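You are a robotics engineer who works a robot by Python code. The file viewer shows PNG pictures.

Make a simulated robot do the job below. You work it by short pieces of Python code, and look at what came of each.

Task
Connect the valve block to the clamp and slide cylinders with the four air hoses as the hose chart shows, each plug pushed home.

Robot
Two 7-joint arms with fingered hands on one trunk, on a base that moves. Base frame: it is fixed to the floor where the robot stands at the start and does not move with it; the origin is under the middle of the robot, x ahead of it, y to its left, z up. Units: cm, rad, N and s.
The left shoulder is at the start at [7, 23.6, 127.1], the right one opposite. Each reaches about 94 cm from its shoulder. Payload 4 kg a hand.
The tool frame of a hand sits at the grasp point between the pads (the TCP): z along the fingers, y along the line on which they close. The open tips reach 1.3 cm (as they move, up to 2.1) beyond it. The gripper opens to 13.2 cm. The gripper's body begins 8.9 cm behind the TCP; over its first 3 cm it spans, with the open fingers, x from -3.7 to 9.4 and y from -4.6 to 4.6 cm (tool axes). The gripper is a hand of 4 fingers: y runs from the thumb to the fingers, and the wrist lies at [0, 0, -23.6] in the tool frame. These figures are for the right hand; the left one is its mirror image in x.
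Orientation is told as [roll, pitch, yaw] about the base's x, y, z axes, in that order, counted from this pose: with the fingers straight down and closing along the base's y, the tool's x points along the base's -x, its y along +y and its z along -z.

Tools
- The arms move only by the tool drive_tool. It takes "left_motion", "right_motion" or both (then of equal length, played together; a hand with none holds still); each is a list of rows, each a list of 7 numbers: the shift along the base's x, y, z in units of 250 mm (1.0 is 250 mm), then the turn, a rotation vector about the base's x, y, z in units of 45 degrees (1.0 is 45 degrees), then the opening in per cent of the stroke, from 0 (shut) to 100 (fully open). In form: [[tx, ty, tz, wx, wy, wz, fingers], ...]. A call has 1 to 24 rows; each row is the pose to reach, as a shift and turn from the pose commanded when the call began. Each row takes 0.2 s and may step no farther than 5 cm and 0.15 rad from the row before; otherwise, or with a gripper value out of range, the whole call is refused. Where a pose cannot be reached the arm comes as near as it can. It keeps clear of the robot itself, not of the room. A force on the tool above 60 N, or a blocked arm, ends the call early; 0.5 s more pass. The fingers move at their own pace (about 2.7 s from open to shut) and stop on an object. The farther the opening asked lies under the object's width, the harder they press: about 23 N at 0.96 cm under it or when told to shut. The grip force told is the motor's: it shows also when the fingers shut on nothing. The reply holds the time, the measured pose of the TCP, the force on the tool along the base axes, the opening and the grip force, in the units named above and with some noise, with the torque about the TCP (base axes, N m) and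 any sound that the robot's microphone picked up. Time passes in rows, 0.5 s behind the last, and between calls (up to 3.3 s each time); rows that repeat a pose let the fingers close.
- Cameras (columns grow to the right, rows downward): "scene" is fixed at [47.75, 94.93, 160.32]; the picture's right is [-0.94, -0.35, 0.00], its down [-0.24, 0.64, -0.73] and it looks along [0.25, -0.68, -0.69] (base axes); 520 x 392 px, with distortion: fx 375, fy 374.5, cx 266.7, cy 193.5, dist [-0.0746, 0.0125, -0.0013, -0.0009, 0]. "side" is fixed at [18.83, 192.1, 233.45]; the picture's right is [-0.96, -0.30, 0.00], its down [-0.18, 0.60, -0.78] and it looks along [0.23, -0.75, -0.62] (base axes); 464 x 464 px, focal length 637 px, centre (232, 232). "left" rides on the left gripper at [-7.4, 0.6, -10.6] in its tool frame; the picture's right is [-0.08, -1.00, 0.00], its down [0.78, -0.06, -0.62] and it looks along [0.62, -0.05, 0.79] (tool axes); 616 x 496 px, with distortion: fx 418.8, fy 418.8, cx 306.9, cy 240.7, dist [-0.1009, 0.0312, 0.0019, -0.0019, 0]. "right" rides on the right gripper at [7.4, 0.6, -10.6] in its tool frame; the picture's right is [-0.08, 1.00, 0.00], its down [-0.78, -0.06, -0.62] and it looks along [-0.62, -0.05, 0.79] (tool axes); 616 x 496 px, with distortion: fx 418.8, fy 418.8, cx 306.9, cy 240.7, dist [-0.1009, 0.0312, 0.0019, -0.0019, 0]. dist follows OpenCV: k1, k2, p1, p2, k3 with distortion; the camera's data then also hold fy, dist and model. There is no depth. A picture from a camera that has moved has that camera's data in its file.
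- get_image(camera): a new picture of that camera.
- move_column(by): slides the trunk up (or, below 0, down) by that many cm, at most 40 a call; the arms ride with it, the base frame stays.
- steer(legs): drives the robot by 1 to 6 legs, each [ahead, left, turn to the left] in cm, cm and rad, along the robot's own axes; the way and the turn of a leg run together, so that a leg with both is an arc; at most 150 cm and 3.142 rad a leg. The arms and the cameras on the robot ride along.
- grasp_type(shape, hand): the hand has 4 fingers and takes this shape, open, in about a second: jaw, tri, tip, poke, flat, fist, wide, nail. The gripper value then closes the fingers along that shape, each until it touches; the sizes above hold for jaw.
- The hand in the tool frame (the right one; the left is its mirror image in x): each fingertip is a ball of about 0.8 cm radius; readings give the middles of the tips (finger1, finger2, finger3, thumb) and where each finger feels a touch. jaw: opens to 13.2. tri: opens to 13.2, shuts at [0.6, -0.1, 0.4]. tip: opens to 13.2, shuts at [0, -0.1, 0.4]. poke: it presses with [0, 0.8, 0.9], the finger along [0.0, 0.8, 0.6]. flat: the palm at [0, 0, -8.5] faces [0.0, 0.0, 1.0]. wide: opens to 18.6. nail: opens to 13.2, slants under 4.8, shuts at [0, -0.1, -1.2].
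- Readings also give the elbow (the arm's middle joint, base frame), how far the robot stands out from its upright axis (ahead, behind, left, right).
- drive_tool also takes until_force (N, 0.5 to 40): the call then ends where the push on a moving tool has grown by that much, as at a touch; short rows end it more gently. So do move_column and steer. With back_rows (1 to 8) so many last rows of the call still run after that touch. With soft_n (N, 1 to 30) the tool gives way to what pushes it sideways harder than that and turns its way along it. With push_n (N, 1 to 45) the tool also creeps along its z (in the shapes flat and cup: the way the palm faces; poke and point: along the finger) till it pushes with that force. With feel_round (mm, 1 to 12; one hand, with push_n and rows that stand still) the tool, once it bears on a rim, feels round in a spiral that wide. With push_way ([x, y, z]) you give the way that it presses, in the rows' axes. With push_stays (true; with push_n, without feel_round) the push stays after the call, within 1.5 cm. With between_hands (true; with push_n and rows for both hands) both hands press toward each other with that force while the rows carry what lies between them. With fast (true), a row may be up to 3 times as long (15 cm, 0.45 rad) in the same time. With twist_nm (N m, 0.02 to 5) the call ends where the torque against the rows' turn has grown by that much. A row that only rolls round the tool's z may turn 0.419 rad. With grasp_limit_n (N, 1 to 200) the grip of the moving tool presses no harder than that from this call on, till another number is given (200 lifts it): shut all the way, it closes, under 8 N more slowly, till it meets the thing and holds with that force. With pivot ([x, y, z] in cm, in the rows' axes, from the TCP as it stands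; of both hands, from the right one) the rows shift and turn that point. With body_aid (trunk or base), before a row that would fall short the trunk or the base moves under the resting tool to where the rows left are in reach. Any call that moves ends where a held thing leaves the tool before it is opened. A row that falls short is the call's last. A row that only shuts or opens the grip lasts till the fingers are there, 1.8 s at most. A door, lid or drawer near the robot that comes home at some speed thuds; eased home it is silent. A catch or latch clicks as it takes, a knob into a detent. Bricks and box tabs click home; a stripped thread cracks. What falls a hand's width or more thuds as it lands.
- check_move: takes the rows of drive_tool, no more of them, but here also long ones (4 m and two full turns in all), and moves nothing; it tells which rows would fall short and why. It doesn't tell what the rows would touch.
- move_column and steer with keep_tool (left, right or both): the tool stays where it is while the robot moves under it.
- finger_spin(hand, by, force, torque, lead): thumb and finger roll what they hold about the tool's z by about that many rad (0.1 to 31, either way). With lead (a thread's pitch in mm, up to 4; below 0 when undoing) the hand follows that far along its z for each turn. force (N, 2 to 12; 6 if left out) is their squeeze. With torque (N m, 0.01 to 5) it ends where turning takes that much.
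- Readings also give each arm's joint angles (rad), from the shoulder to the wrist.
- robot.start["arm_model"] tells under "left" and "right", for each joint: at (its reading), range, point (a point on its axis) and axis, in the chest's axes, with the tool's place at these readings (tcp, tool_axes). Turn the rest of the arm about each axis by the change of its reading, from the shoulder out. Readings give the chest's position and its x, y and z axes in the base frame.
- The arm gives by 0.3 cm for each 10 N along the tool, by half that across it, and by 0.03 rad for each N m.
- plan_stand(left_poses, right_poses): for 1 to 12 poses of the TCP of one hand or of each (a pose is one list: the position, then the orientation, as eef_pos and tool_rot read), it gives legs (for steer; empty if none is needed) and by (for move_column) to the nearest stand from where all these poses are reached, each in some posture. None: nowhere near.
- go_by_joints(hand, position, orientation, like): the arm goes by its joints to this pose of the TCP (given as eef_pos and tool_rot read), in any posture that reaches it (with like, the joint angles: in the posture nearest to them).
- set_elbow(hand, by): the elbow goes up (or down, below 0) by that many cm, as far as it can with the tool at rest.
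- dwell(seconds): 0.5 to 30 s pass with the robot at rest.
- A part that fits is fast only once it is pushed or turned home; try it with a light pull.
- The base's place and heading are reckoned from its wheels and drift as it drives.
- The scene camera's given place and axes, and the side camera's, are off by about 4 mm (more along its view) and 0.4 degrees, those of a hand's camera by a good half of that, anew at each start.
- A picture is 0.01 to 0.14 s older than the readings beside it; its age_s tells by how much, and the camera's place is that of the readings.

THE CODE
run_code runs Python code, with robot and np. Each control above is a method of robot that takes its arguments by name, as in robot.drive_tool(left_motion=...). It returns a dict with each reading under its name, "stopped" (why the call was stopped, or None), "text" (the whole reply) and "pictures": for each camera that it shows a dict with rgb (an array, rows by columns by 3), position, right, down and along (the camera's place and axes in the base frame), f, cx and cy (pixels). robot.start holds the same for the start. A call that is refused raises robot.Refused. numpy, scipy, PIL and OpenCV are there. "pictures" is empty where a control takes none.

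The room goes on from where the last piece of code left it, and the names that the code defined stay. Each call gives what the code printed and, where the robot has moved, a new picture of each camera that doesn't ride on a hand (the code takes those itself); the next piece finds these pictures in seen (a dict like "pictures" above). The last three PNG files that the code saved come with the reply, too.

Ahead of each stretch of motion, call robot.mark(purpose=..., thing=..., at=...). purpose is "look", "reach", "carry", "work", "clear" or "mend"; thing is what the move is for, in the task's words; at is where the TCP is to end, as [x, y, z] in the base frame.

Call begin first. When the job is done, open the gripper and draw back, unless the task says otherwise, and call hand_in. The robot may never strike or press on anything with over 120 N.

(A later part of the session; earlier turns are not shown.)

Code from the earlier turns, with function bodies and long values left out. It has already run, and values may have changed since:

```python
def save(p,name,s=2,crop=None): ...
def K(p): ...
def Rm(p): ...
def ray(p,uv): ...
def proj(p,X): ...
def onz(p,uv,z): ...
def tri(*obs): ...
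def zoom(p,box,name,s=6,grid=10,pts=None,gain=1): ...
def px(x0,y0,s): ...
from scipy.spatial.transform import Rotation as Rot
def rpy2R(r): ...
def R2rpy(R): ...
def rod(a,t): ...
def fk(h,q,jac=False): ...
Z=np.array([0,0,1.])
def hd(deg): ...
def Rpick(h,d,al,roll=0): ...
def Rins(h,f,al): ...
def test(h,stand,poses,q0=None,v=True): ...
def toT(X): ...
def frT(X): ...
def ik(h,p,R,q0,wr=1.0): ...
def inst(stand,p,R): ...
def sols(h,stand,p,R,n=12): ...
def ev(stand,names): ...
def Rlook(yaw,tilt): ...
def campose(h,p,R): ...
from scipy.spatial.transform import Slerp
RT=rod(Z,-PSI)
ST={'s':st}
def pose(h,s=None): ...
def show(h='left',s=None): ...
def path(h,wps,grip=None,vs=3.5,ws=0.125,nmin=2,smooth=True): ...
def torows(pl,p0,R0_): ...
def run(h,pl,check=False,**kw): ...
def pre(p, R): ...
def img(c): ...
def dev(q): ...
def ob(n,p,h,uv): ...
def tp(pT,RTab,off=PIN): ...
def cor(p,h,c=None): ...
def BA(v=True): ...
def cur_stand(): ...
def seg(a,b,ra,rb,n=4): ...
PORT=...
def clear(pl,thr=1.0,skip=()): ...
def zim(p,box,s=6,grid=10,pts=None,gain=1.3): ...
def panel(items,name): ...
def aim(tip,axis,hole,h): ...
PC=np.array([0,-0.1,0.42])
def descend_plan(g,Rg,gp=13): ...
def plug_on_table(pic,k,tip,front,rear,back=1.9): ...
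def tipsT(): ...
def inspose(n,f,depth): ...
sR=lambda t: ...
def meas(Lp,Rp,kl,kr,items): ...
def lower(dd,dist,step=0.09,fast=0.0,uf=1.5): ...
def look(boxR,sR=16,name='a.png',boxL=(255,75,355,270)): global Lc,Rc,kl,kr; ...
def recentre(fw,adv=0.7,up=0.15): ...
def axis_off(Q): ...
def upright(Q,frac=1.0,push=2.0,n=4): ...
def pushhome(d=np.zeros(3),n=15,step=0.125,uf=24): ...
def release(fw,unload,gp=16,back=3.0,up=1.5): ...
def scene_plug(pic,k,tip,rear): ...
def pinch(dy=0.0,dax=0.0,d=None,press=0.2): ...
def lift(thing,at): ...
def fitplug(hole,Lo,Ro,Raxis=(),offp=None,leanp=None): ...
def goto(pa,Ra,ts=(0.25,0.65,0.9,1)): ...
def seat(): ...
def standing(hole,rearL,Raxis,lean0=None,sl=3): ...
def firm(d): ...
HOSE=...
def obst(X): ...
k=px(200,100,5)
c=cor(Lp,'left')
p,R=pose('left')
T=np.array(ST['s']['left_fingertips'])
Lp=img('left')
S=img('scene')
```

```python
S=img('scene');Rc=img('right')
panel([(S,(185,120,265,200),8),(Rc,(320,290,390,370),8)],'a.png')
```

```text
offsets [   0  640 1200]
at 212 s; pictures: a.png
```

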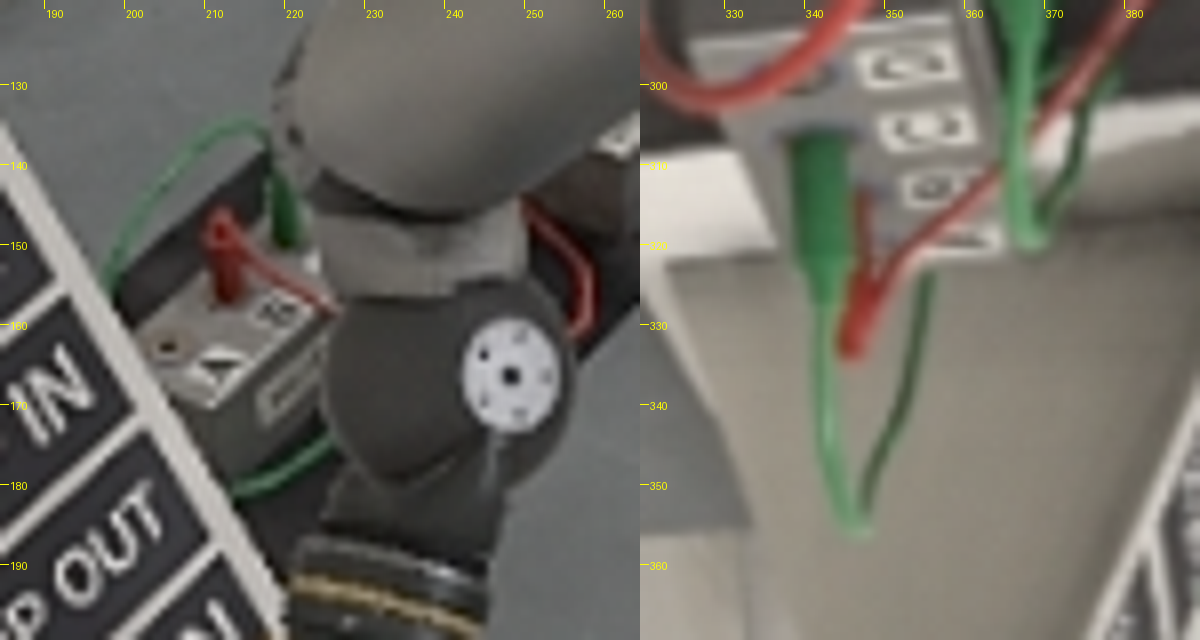

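```python
cs,cr=cor(S,'scene'),cor(Rc,'right')
ks=px(185,120,8);kr=px(320-640/8,290,8)
# offsets from known ports
for n,a,b in [('C',(285,240),(821,140)),('B',(228,296),(850,195)),('A',(168,346),None)]:
    X=frT(PORT[n]);print(n,np.array(ks(*a))-proj(cs,X),None if b is None else np.array(kr(*b))-proj(cr,X))
dS=np.array(ks(168,346))-proj(cs,frT(PORT['A']));dR_=np.array(kr(821,140))-proj(cr,frT(PORT['C']))
poly=np.array([kr(*q) for q in [(824,300),(826,400),(832,460),(845,510),(858,530),(868,495),(888,440),(912,385),(928,280)]])-dR_
D=np.vstack([np.linspace(poly[i],poly[i+1],20) for i in range(len(poly)-1)])
for q in [(265,140),(240,127),(205,138),(170,175),(135,220),(110,275)]:
    uv=np.array(ks(*q))-dS;res=[]
    for z in np.arange(90,102,0.1):
        X=onz(cs,uv,z);e=np.linalg.norm(D-proj(cr,X),axis=1);res.append((e.min(),z,e.argmin(),toT(X)))
    es=np.array([r[0] for r in res])
    print(q,[(round(res[i][0],1),res[i][2],res[i][3]) for i in range(1,len(es)-1) if es[i]<=es[i-1] and es[i]<es[i+1] and es[i]<3])
```

```text
C [-0.76 -0.03] [ 2.13 -0.16]
B [-0.68  0.38] [ 2.98 -0.57]
A [-0.68 -0.24] None
(265, 140) [(np.float64(0.3), np.int64(13), array([90.98, 28.08, 95.  ])), (np.float64(0.4), np.int64(122), array([89.96, 29.33, 96.1 ]))]
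(240, 127) [(np.float64(0.2), np.int64(33), array([91.18, 29.2 , 96.2 ])), (np.float64(0.3), np.int64(103), array([90.42, 30.11, 97.  ]))]
(205, 138) [(np.float64(0.2), np.int64(57), array([91.14, 31.3 , 97.  ])), (np.float64(0.2), np.int64(85), array([90.85, 31.64, 97.3 ]))]
(170, 175) [(np.float64(0.2), np.int64(57), array([91.35, 33.26, 96.5 ])), (np.float64(0.1), np.int64(85), array([91.06, 33.58, 96.8 ]))]
(135, 220) [(np.float64(0.1), np.int64(49), array([91.64, 35.15, 95.6 ])), (np.float64(0.2), np.int64(91), array([91.17, 35.66, 96.1 ]))]
(110, 275) [(np.float64(0.2), np.int64(30), array([91.9 , 36.62, 94.  ])), (np.float64(0.1), np.int64(106), array([91.08, 37.51, 94.9 ]))]
at 212 s; pictures: none, as the robot has not moved
```

```python
HOSE['greenhose']=np.array([[90.8,28,94],[91.1,29.2,96.2],[91,31.5,97.1],[91.1,33.5,96.8],[91.1,35.6,96.1],[91.1,37.5,94.8],[90.5,40,91],[88,40,87],[85,36,86],[84,30,87],[84,24,92],[85,19,97.5],[85.6,15.5,97.5],[85.7,14.4,94.5]])
f=75;fw=RT@hd(f);lf=np.cross(Z,fw)
pi_,Ri=inspose('A',f,-1.3)
p0,R0=pose('left');Rm1=RT@Rins('left',hd(5),62)
sl=Slerp([0,1],Rot.from_matrix([R0,Rm1]))
wps=[(frT([68,55,96]),sR(0.3)),(frT([75,39,102]),Rm1),(frT([83,35,102.5]),RT@Rins('left',hd(50),54)),(pi_+frT([-3.4,0,3.6]),Ri),(pi_+frT([-2.6,0,0.9]),Ri),(pi_+frT([-1.2,0,0.3]),Ri),(pi_,Ri)]
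pl=path('left',wps[:4],grip=0,vs=2.6,ws=0.115)
pl2=[(pi_+frT(v),Ri,0) for v in ([-3.1,0,2.6],[-2.8,0,1.6],[-2.3,0,0.9],[-1.6,0,0.5],[-0.9,0,0.25],[-0.3,0,0.08],[0,0,0])]
print(len(pl));clear(pl,1.5);clear(pl2,1.0);r=run('left',pl+pl2,check=True)
```

```text
30
clearance< 1.5 {}
clearance< 1.0 {('finger', 'greenhose'): (-0.94, 2)}
every row is in reach
left fingertips at the last pose, as now bent (base frame): [[102.3, 13.6, 93.9], [96.2, 19.0, 94.6], [103.9, 16.8, 96.8], [93.9, 19.8, 94.8]]
at 212 s; pictures: scene, side
```

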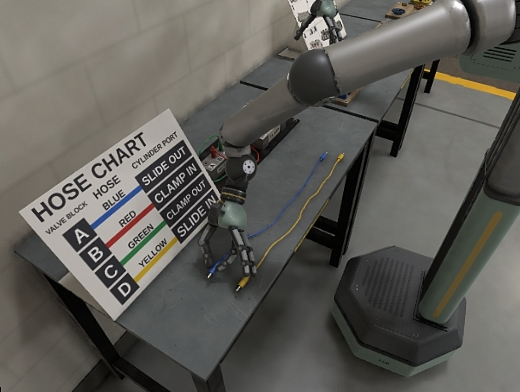

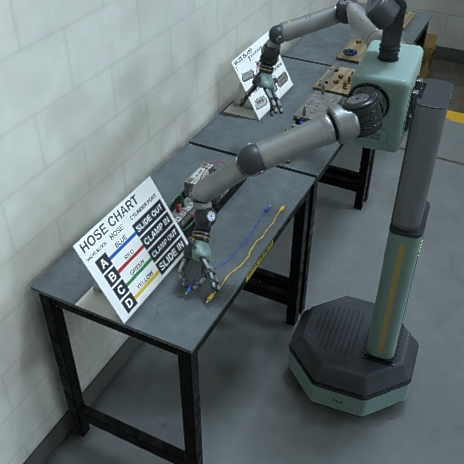

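```python
run('left',pl);show()
Lc=img('left');zim(Lc,(0,0,616,496),2,grid=50).save('a.png')
S=img('scene');Rc=img('right')
panel([(S,(175,100,275,200),6),(Rc,(300,280,410,390),6)],'b.png')
```

```text
t 215.1 stopped stopped in row 12 (left hand): the held thing left the tool; the commanded pose is now the measured one | T [70.09 50.12 97.75] rpy [-0.247, -0.2, 2.365] F [0.3, 0.7, -0.2] M [0.01, 0.03, 0.03] gap 0.02 grip 3.6
   tips [[-2.35, 10.12, -1.1], [0.0, 0.59, 0.58], [2.26, 10.14, -1.05], [0.04, -0.87, 0.44]] q [1.576, 0.963, -2.019, 1.583, -1.299, -0.269, -0.091]
   > left joints allow a turn about the tool's z of: [2.967, -3.142]
   > heard: thud
   > stopped in row 12 (left hand): the held thing left the tool; the commanded pose is now the measured one
offsets [   0  600 1260]
at 215 s; pictures: scene, side, a.png, b.png
```

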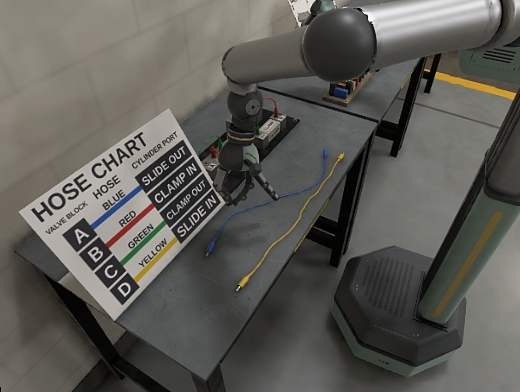

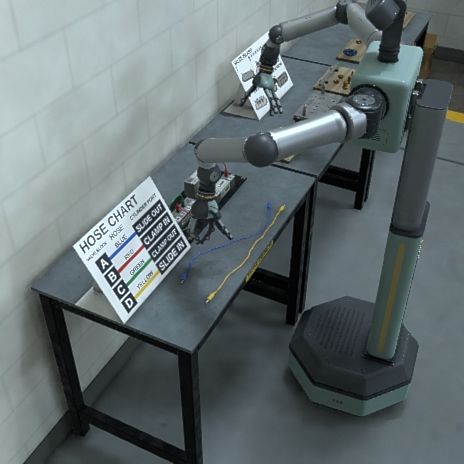

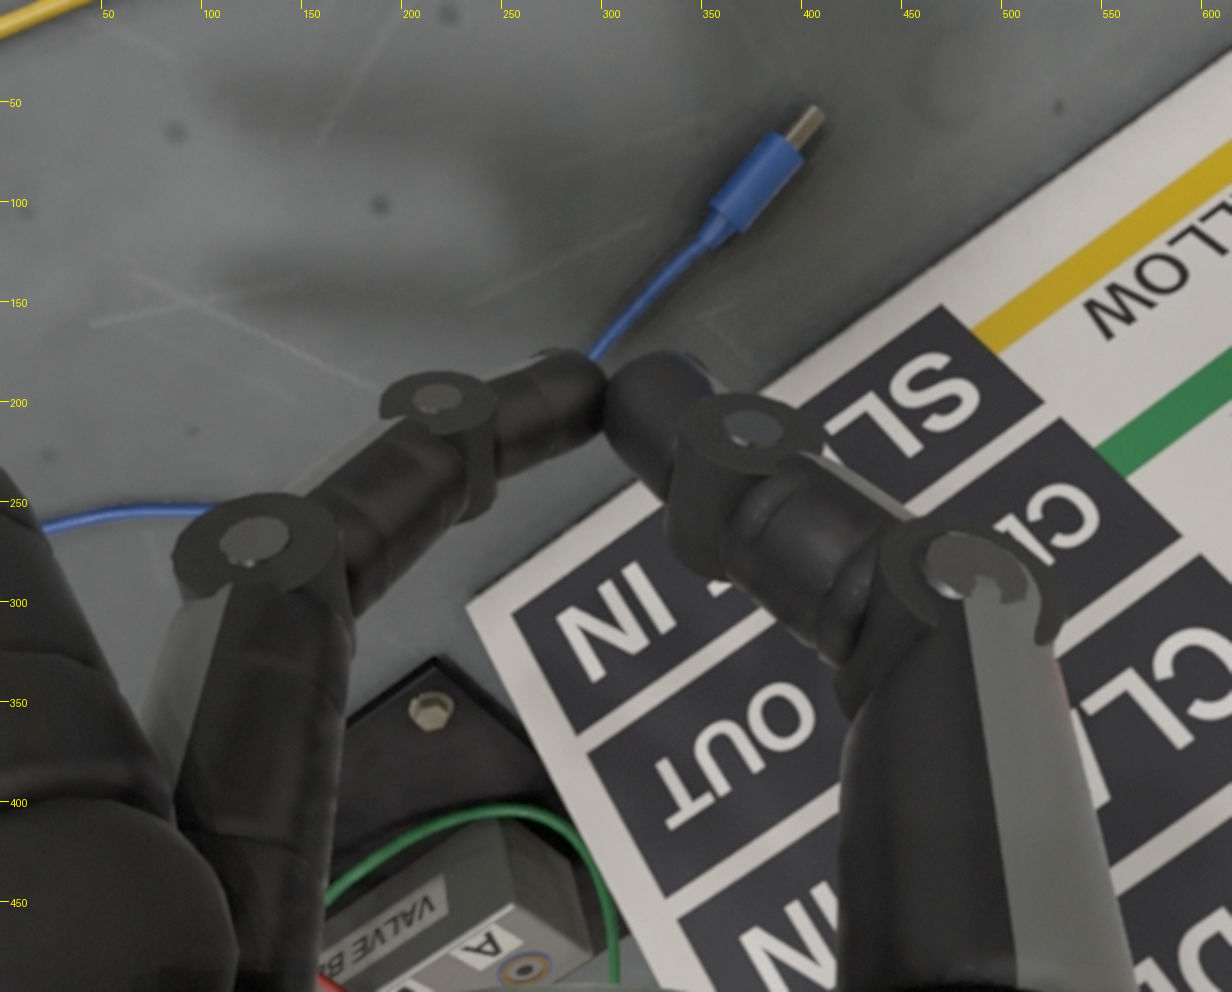

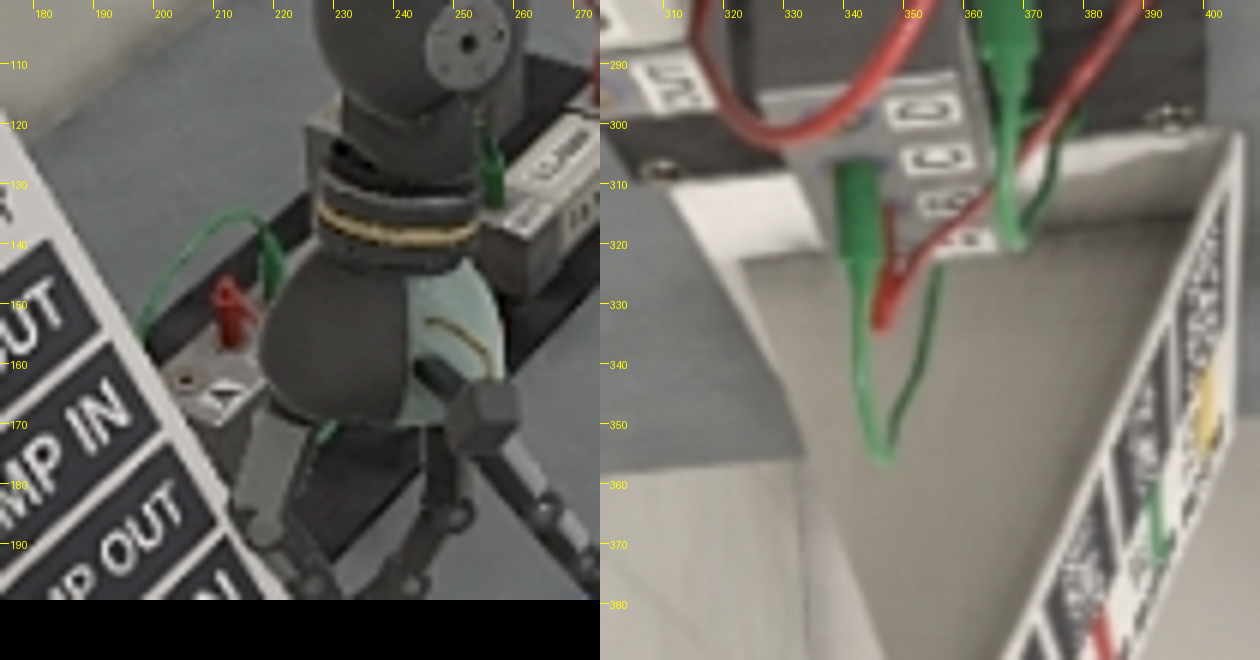

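```python
zim(Lc,(330,35,440,145),8).save('a.png')
S=img('scene');zim(S,(190,140,350,300),6).save('b.png')
g,d=plug_on_table(Lc,px(0,0,2),(818,112),(787,147),(727,217),back=2.05)
c=cor(Lc,'left');print([toT(onz(c,px(0,0,2)(*q),84.95)) for q in [(466,607),(900,290),(1230,52)]])
for roll in (2,):
    Rg=Rpick('left',d,52,roll);clear([tp(g,Rg,PC)+(0,),tp(g+[0,0,3],Rg,PC)+(0,)],2)
```

```text
tip [72.46 60.17 85.45] front [72.76 58.89 85.45] rear [73.42 56.34 85.45] len 3.96 ang 104.1 g [73.24 57.05 86.1 ]
[array([79.29, 42.17, 84.95]), array([79.27, 60.33, 84.95]), array([79.37, 74.55, 84.95])]
clearance< 2 {('finger', 'table'): (0.39, 0), ('thumb', 'table'): (0.27, 0), ('thumb', 'chart'): (0.27, 0), ('idleN', 'table'): (-0.65, 0)}
at 215 s; pictures: a.png, b.png
```

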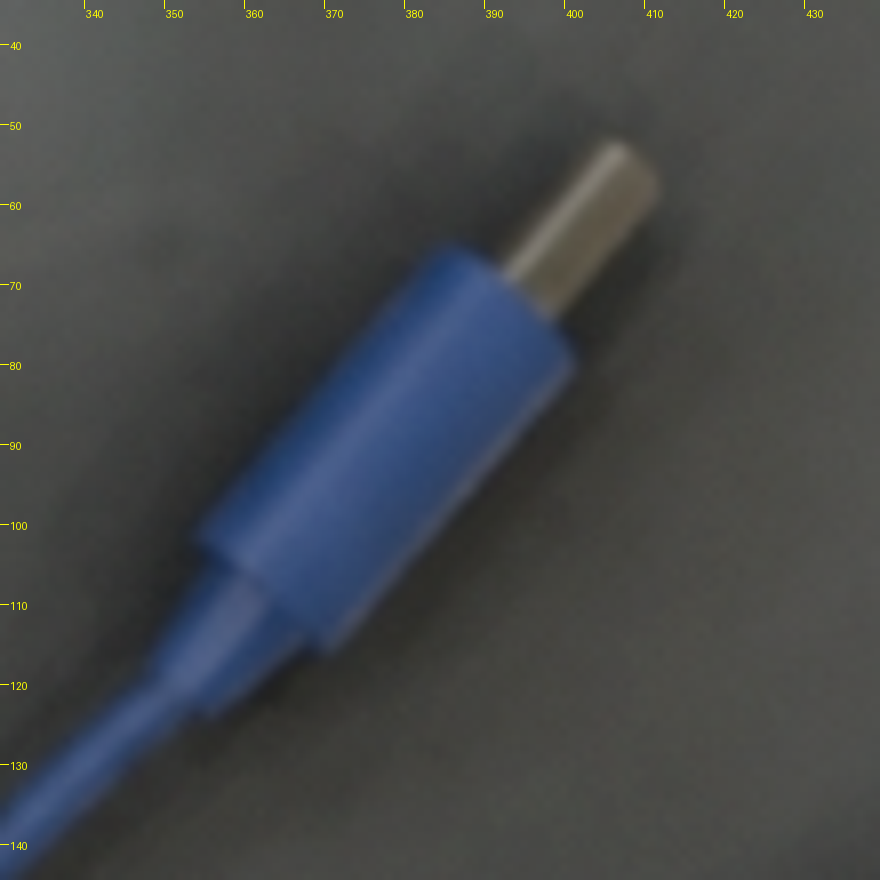

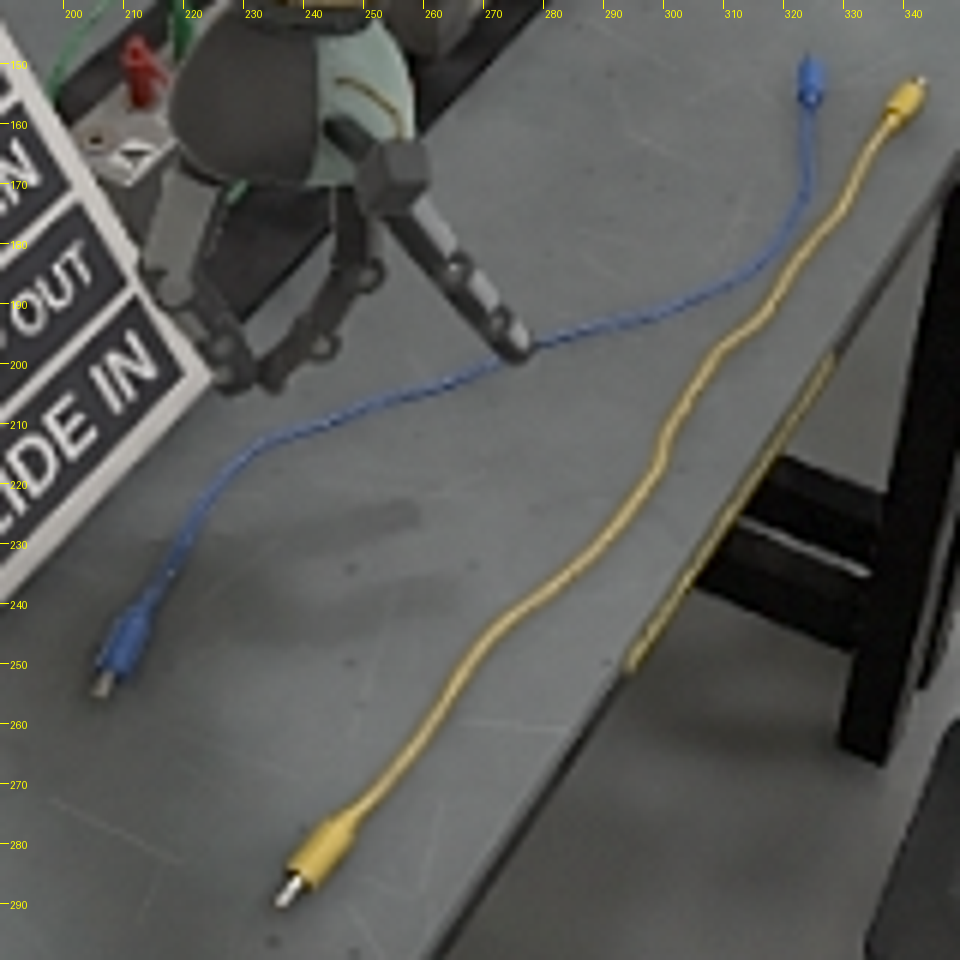

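```python
Rg=Rpick('left',d,52,2)
ph,Rh=tp(g+[-0.3,0,3.0],Rg,PC)
pl=path('left',[(ph,Rh)],grip=14,vs=3.0,ws=0.125)
print(len(pl));clear(pl,1.5)
robot.mark(purpose='mend',thing='blue hose plug that slipped',at=tp(g,Rg,PC)[0].tolist())
run('left',pl);show();tipsT()
Lp=img('left');zim(Lp,(250,140,370,300),6).save('a.png');zim(Lp,(0,0,616,496),2,grid=50).save('b.png')
```

```text
9
clearance< 1.5 {}
t 217.4 stopped None | T [72.94 56.64 89.27] rpy [0.069, -0.905, 1.592] F [-0.6, 0.6, 0.1] M [-0.01, -0.02, -0.03] gap 1.82 grip 0.0
   tips [[-2.32, 10.0, -0.99], [0.05, 1.8, 0.44], [2.28, 10.21, -1.22], [-0.03, -1.97, 0.41]] q [1.227, 0.29, -2.375, 0.621, -1.349, -0.216, -0.843]
   > left joints allow a turn about the tool's z of: [2.094, -4.189]
[[63.19, 54.91, 92.13], [71.11, 56.51, 89.04], [63.56, 51.89, 88.66], [74.76, 57.44, 88.96]]
at 217 s; pictures: scene, side, a.png, b.png
```

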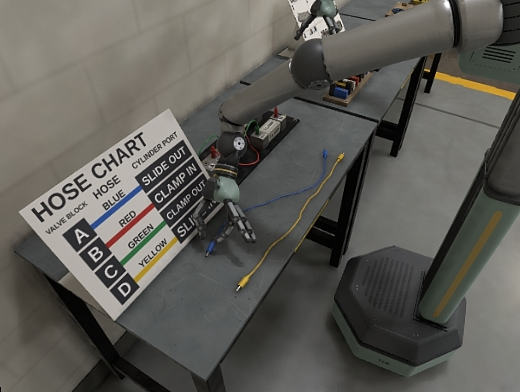

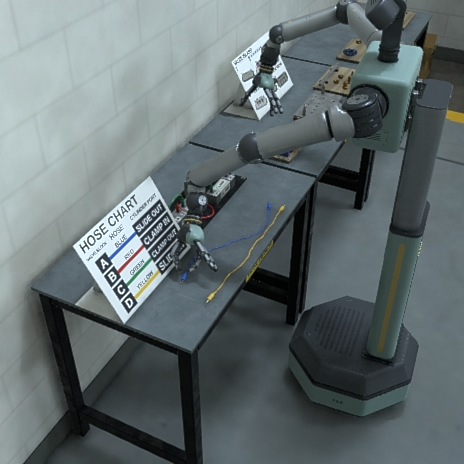

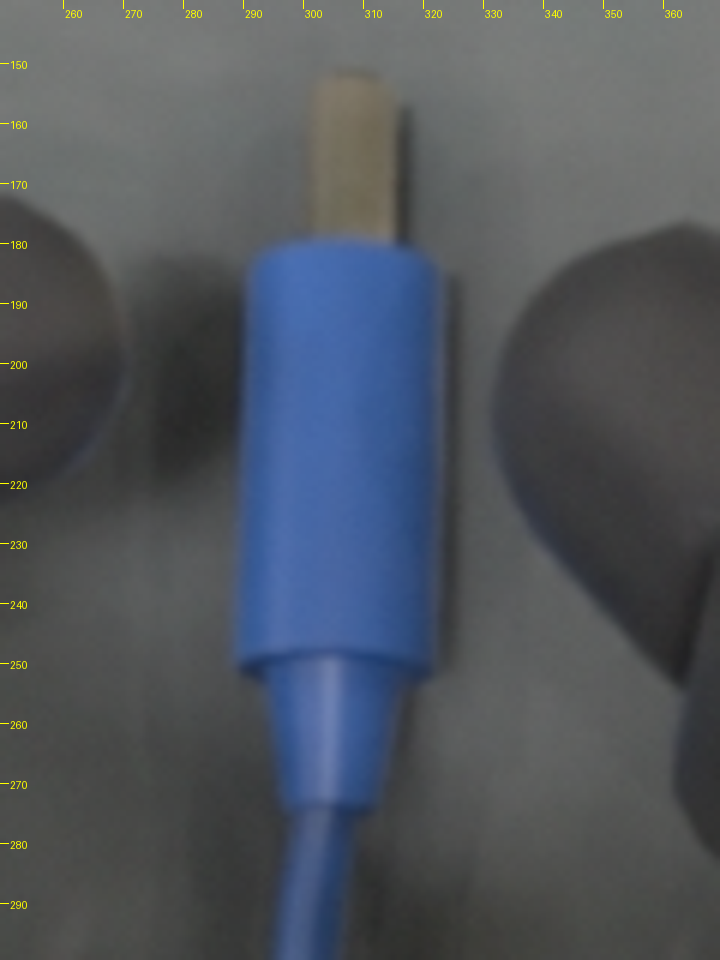

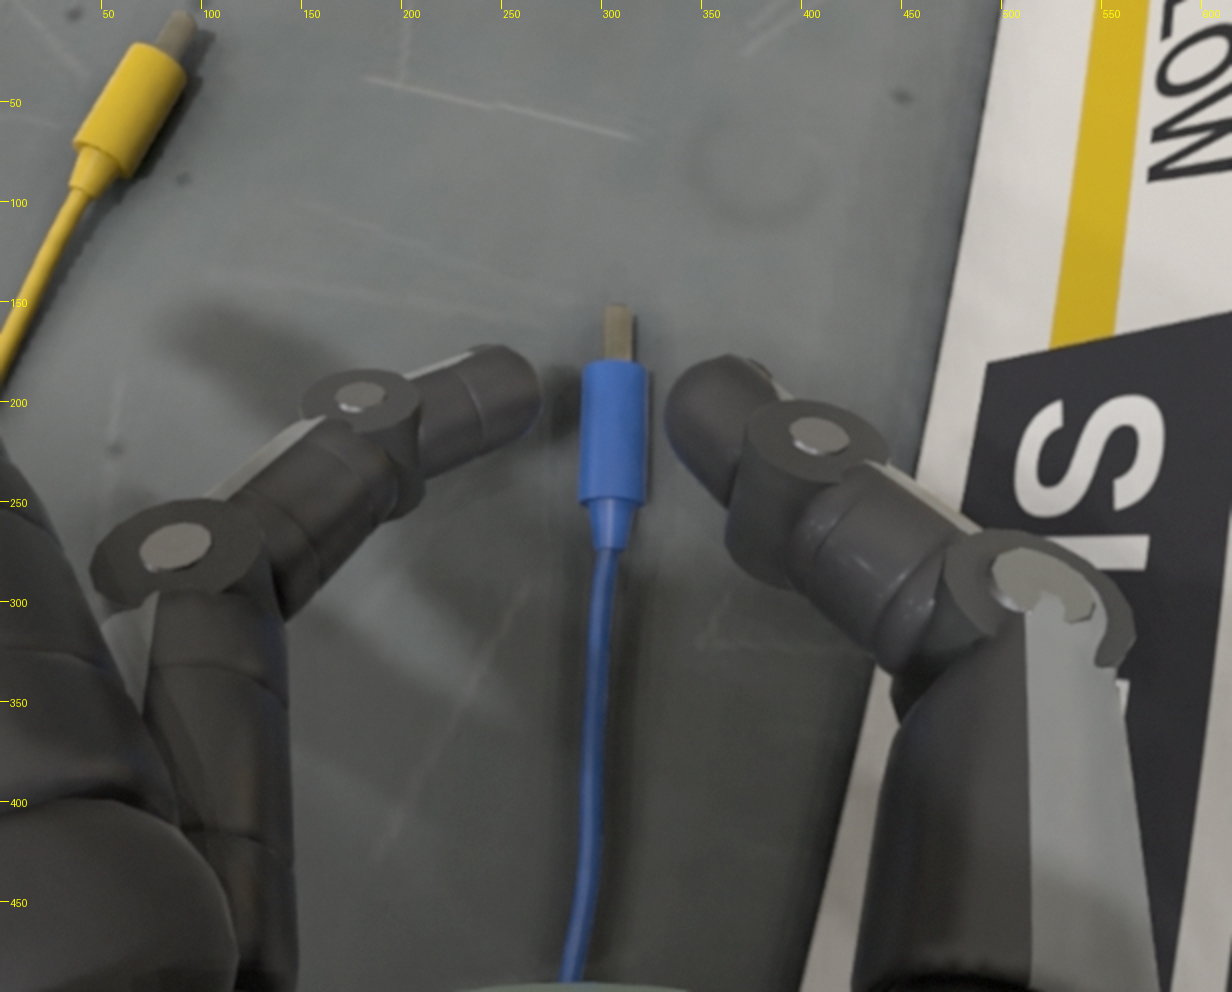

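```python
g,d=plug_on_table(Lp,px(250,140,6),(354,78),(345,258),(334,672),back=2.0)
gy,dy_=plug_on_table(Lp,px(0,0,2),(184,16),(160,60),(104,160),back=2.05)
Rg=Rpick('left',d,52,2)
g=g-0.17*np.r_[Rg[:2,1],0]
run('left',descend_plan(g,Rg),until_force=5);show();tipsT()
Lp=img('left');zim(Lp,(200,100,420,300),5).save('a.png')
```

```text
tip [72.16 60.27 85.45] front [72.47 58.98 85.45] rear [73.2  56.25 85.45] len 4.14 ang 104.5 g [73.   57.01 86.1 ]
tip [60.23 64.69 85.45] front [60.24 63.37 85.45] rear [60.2  60.55 85.45] len 4.13 ang 89.5 g [60.2  61.28 86.1 ]
t 220.4 stopped stopped in row 12 (left hand): the force on the tool changed by as much as was asked; the commanded pose now lies on the row's line, as far along as the tool got | T [73.34 56.76 86.34] rpy [0.054, -0.912, 1.614] F [-0.3, -0.7, 1.5] M [-0.01, 0.04, -0.01] gap 1.6 grip 0.0
   tips [[-2.32, 10.0, -0.99], [0.02, 1.61, 0.44], [2.29, 10.32, -1.31], [-0.04, -1.83, 0.37]] q [1.045, 0.173, -2.103, 0.161, -1.286, -0.386, -1.15]
   > left_touch: [-, -, [2.87, 10.28, -0.86], [0.59, -2.0, 1.51]]
   > left joints allow a turn about the tool's z of: [2.094, -4.189]
   > stopped in row 12 (left hand): the force on the tool changed by as much as was asked; the commanded pose now lies on the row's line, as far along as the tool got
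[[63.58, 54.91, 89.11], [71.69, 56.68, 86.11], [63.92, 51.83, 85.67], [75.02, 57.52, 86.08]]
at 220 s; pictures: scene, side, a.png
```

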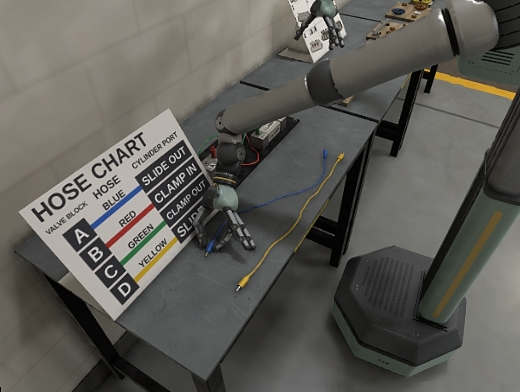

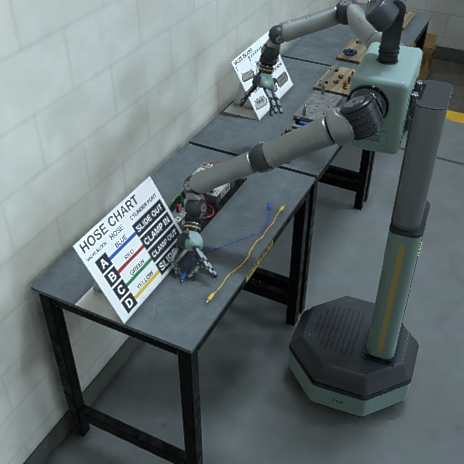

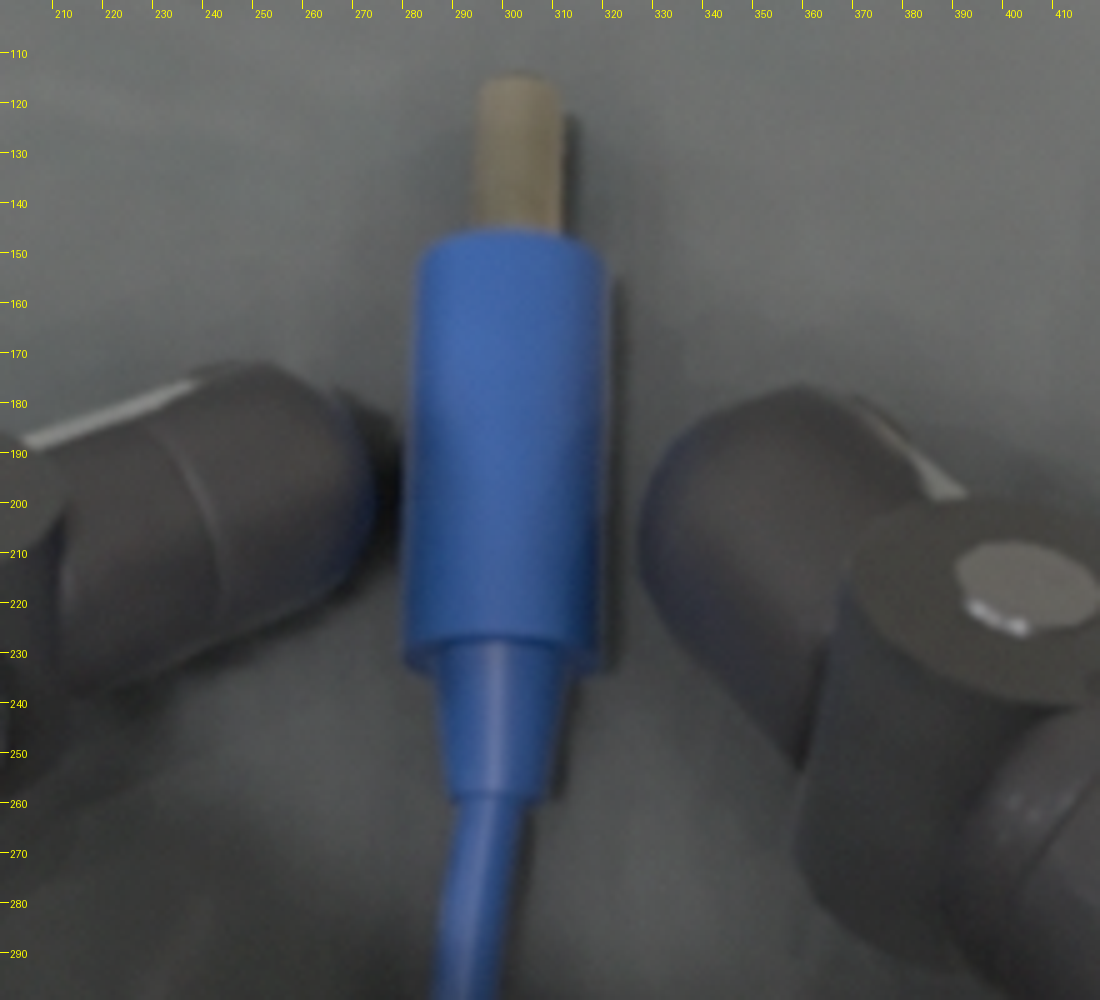

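```python
pinch(dy=0.0,press=0.32)
Lp=img('left');zim(Lp,(200,100,420,300),5).save('a.png')
```

```text
t 222.6 stopped None | T [73.11 56.74 86.48] rpy [0.069, -0.911, 1.603] F [-0.3, -1.2, 6.8] M [-0.14, 0.37, 0.13] gap 0.74 grip 5.1
   tips [[-2.26, 9.09, -0.3], [-0.02, 1.11, 0.54], [2.34, 10.0, -1.02], [0.06, -1.39, 0.32]] q [1.033, 0.173, -1.95, 0.11, -1.26, -0.513, -1.251]
   > left_mean force: [0.45, -1.28, 7.0]
   > left_touch: [-, [0.09, 0.54, 0.64], [2.79, 9.92, -0.6], [0.44, -1.0, 0.82]]
   > right_mean force: [0.04, -0.02, -0.1]
   > left joints allow a turn about the tool's z of: [1.745, -4.363]
[[64.11, 55.61, 88.83], [71.91, 56.89, 86.21], [63.94, 52.07, 85.68], [74.39, 57.3, 86.18]]
at 223 s; pictures: scene, side, a.png
```

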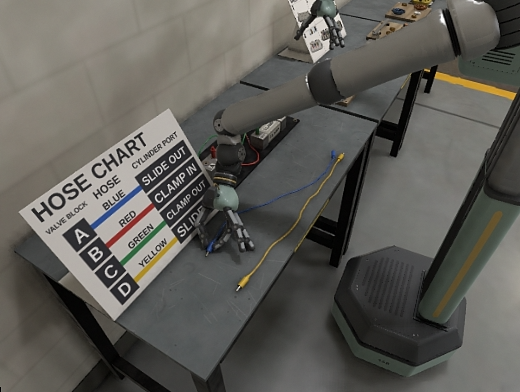

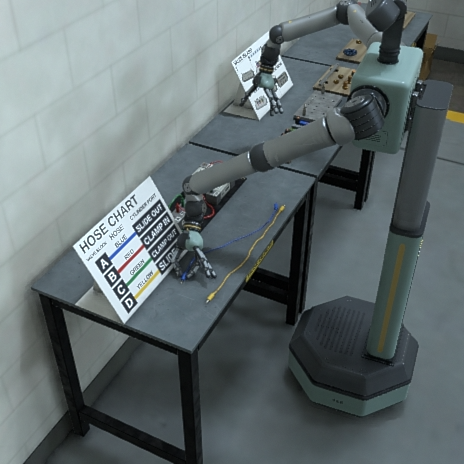

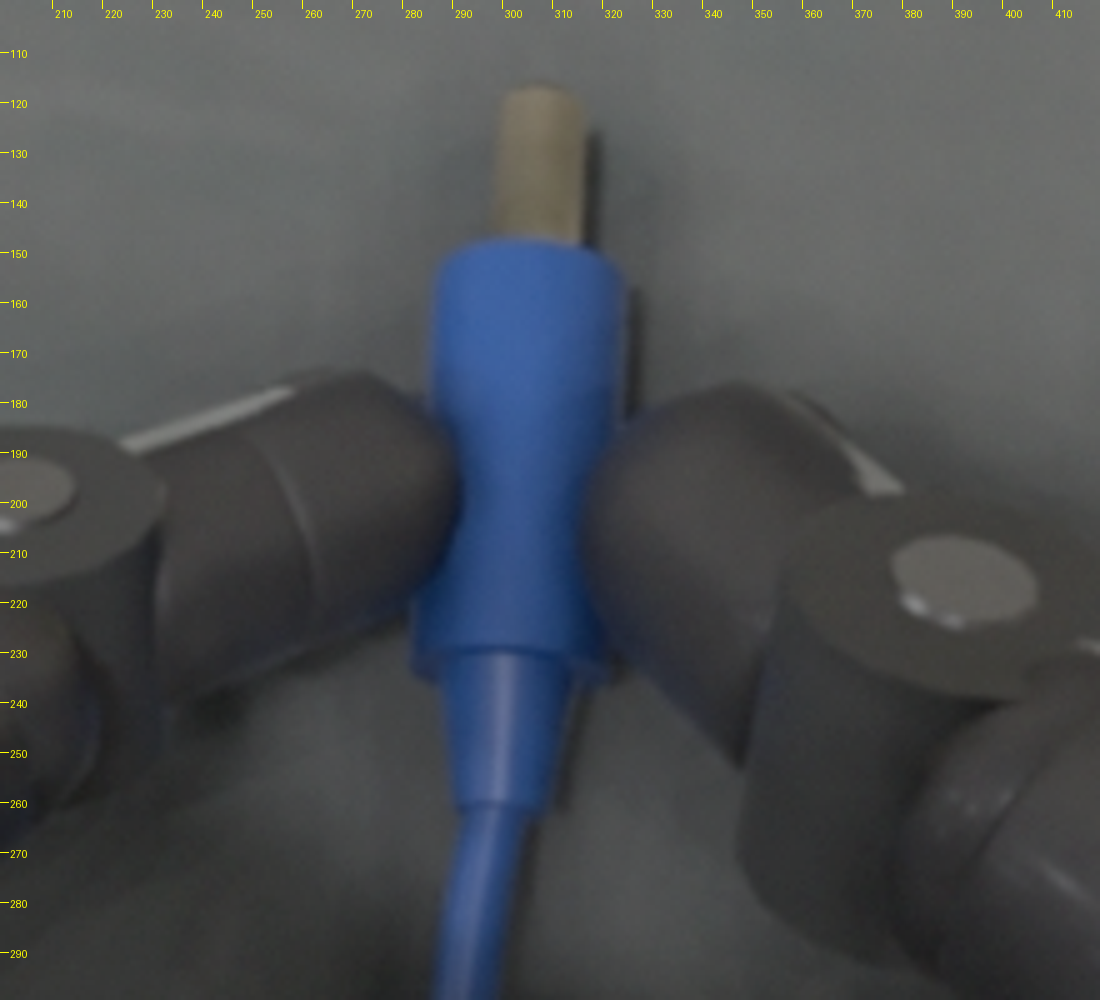

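```python
lift('blue hose plug to port A',PORT['A']+[0,0,3.5])
Lp=img('left');zim(Lp,(200,100,420,300),5).save('a.png')
```

```text
t 225.4 stopped None | T [73.22 56.68 88.83] rpy [0.05, -0.912, 1.616] F [0.1, 0.8, -0.1] M [0.01, 0.0, -0.01] gap 0.59 grip 2.8
   tips [[-2.3, 9.01, -0.25], [0.03, 1.07, 0.62], [2.25, 9.11, -0.26], [-0.01, -1.42, 0.37]] q [1.14, 0.337, -1.974, 0.506, -1.401, -0.559, -1.014]
   > left_touch: [-, [0.18, 0.46, 0.65], -, [0.24, -0.76, 0.62]]
   > left joints allow a turn about the tool's z of: [2.094, -6.283]
at 225 s; pictures: scene, side, a.png
```

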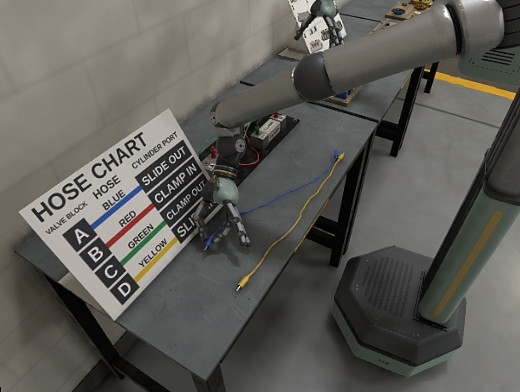

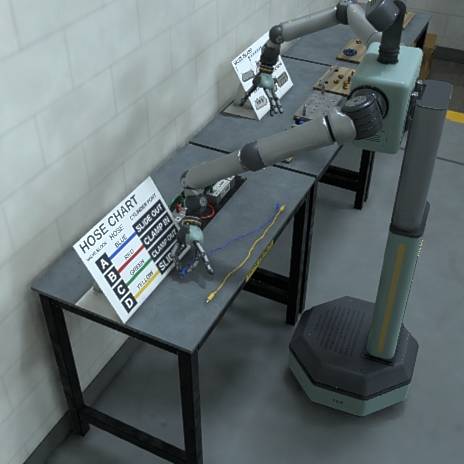

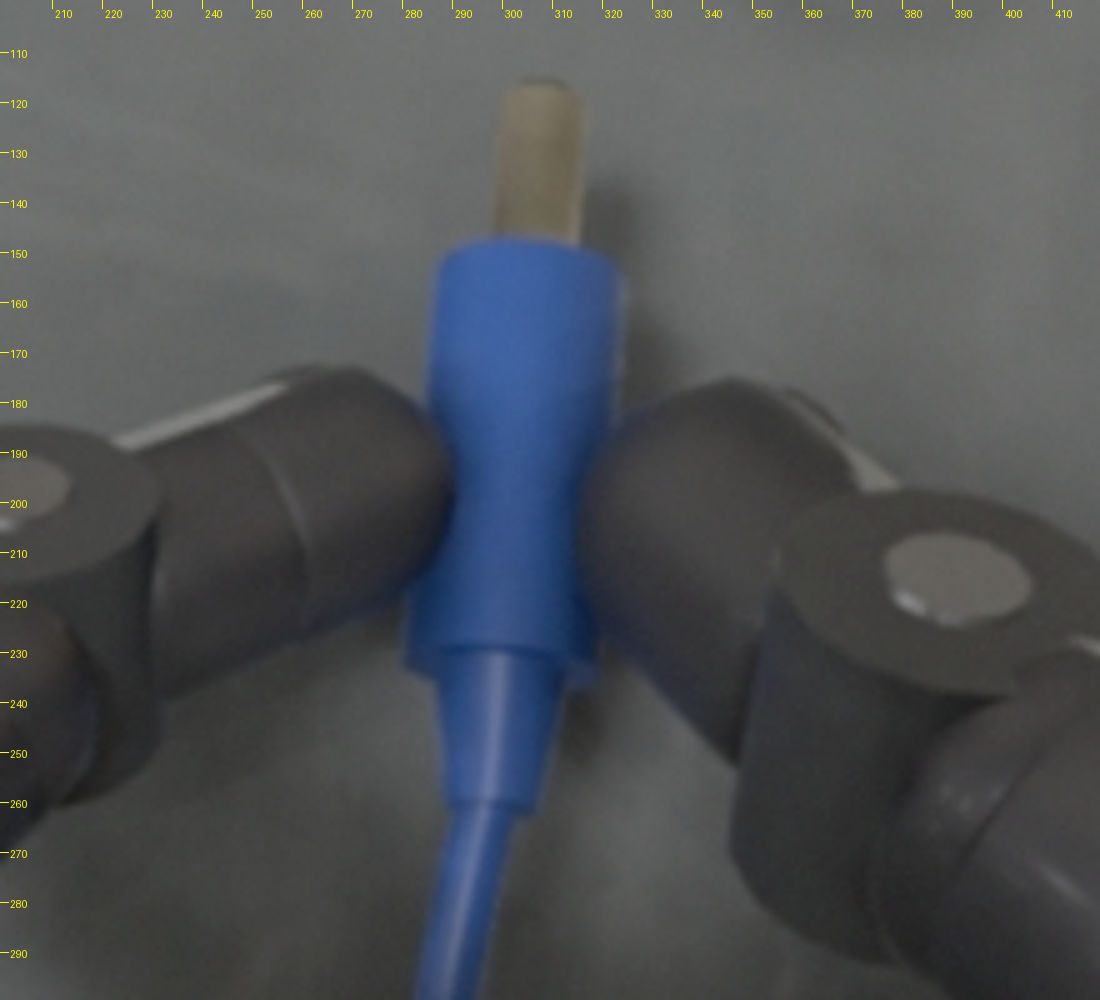

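```python
p0,R0=pose('left');Rm1=RT@Rins('left',hd(-30),72)
sl=Slerp([0,1],Rot.from_matrix([R0,Rm1]))
wps=[(frT([73.5,54,95]),sR(0.25)),(frT([76,46,101]),sR(0.8)),(frT([78,42,102.5]),Rm1),(frT([81,37,103]),RT@Rins('left',hd(15),60)),(frT([84.5,35,102.5]),RT@Rins('left',hd(52),53)),(pi_+frT([-3.4,0,3.6]),Ri)]
pl=path('left',wps,grip=0,vs=2.2,ws=0.105)
print(len(pl));clear(pl,2.0);r=run('left',pl,check=True)
```

```text
33
clearance< 2.0 {('finger', 'greenhose'): (1.83, 32)}
every row is in reach
left fingertips at the last pose, as now bent (base frame): [[99.0, 14.3, 97.5], [92.8, 19.7, 98.2], [100.5, 17.5, 100.4], [90.4, 20.6, 98.4]]
at 225 s; pictures: scene, side
```

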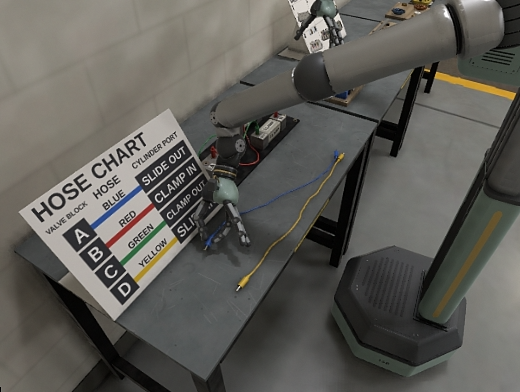

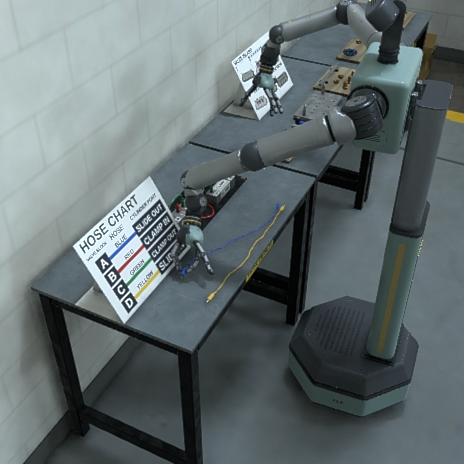

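```python
run('left',pl[:17]);show()
Lc=img('left');zim(Lc,(0,0,616,496),2,grid=50).save('a.png')
S=img('scene');zim(S,(170,90,350,270),5).save('b.png')
```

```text
t 229.3 stopped None | T [ 78.89  40.59 102.68] rpy [-0.015, 0.389, 2.704] F [-0.5, 0.0, 0.4] M [0.01, 0.02, 0.0] gap 0.54 grip 3.4
   tips [[-2.3, 9.01, -0.25], [0.03, 1.07, 0.62], [2.25, 9.11, -0.26], [-0.08, -1.23, 0.45]] q [1.457, 1.147, -1.717, 1.742, -0.946, -0.182, 0.168]
   > left_touch: [-, [0.19, 0.53, 0.68], -, [0.15, -0.6, 0.68]]
   > left joints allow a turn about the tool's z of: [3.316, -2.793]
at 229 s; pictures: scene, side, a.png, b.png
```

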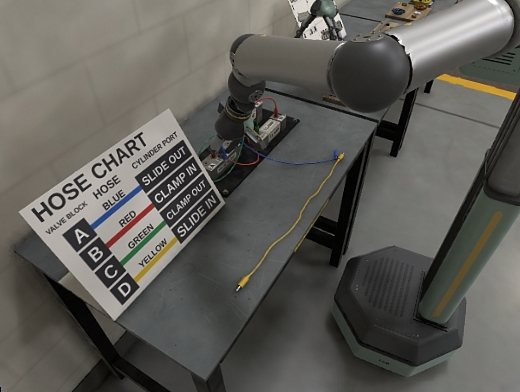

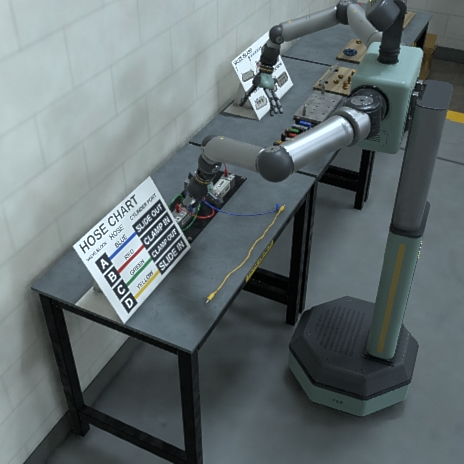

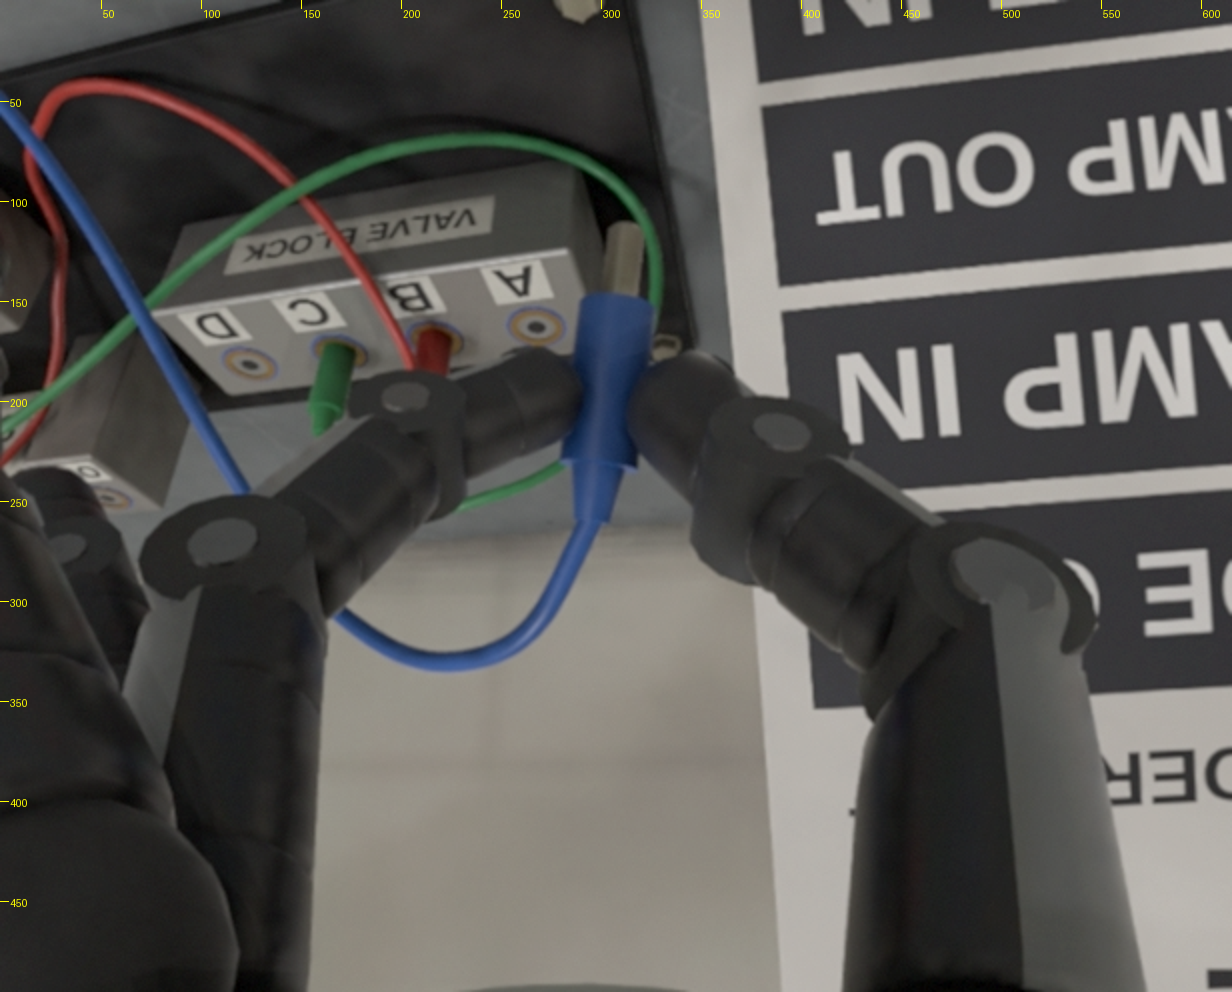

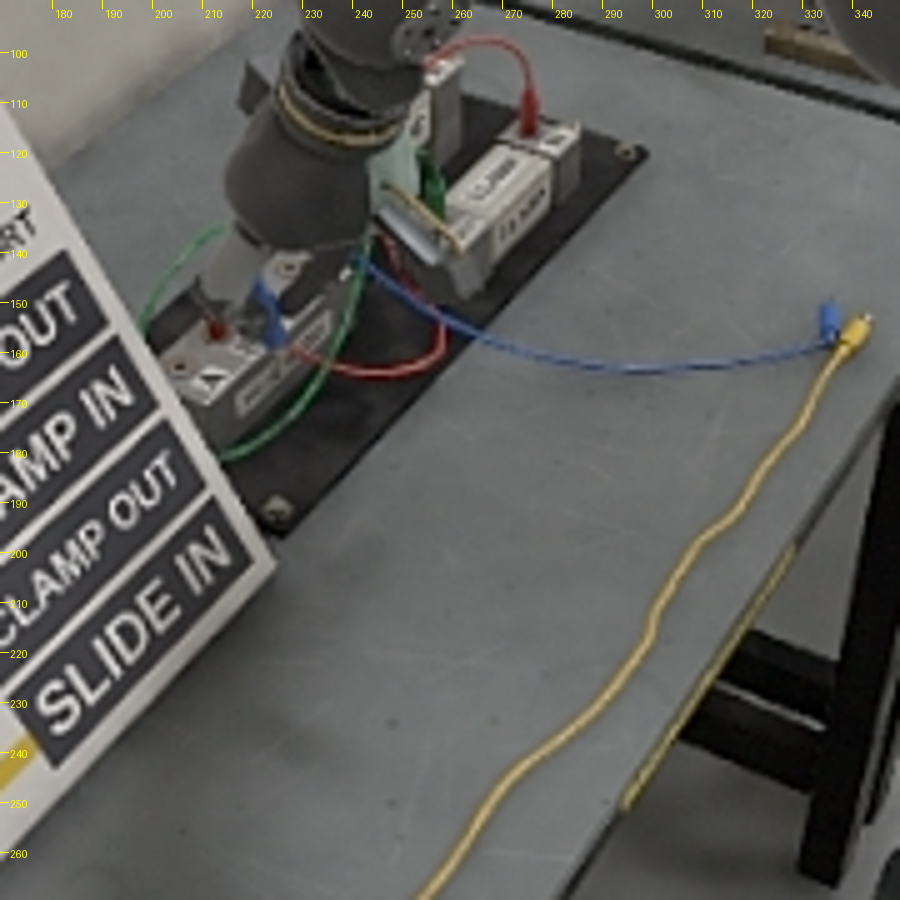

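```python
Rc=img('right');zim(Rc,(0,0,616,496),2,grid=50).save('a.png')
Sd=img('side')
panel([(S,(310,135,360,185),12),(Sd,(255,190,305,240),12)],'b.png')
```

```text
offsets [   0  600 1200]
at 229 s; pictures: a.png, b.png
```

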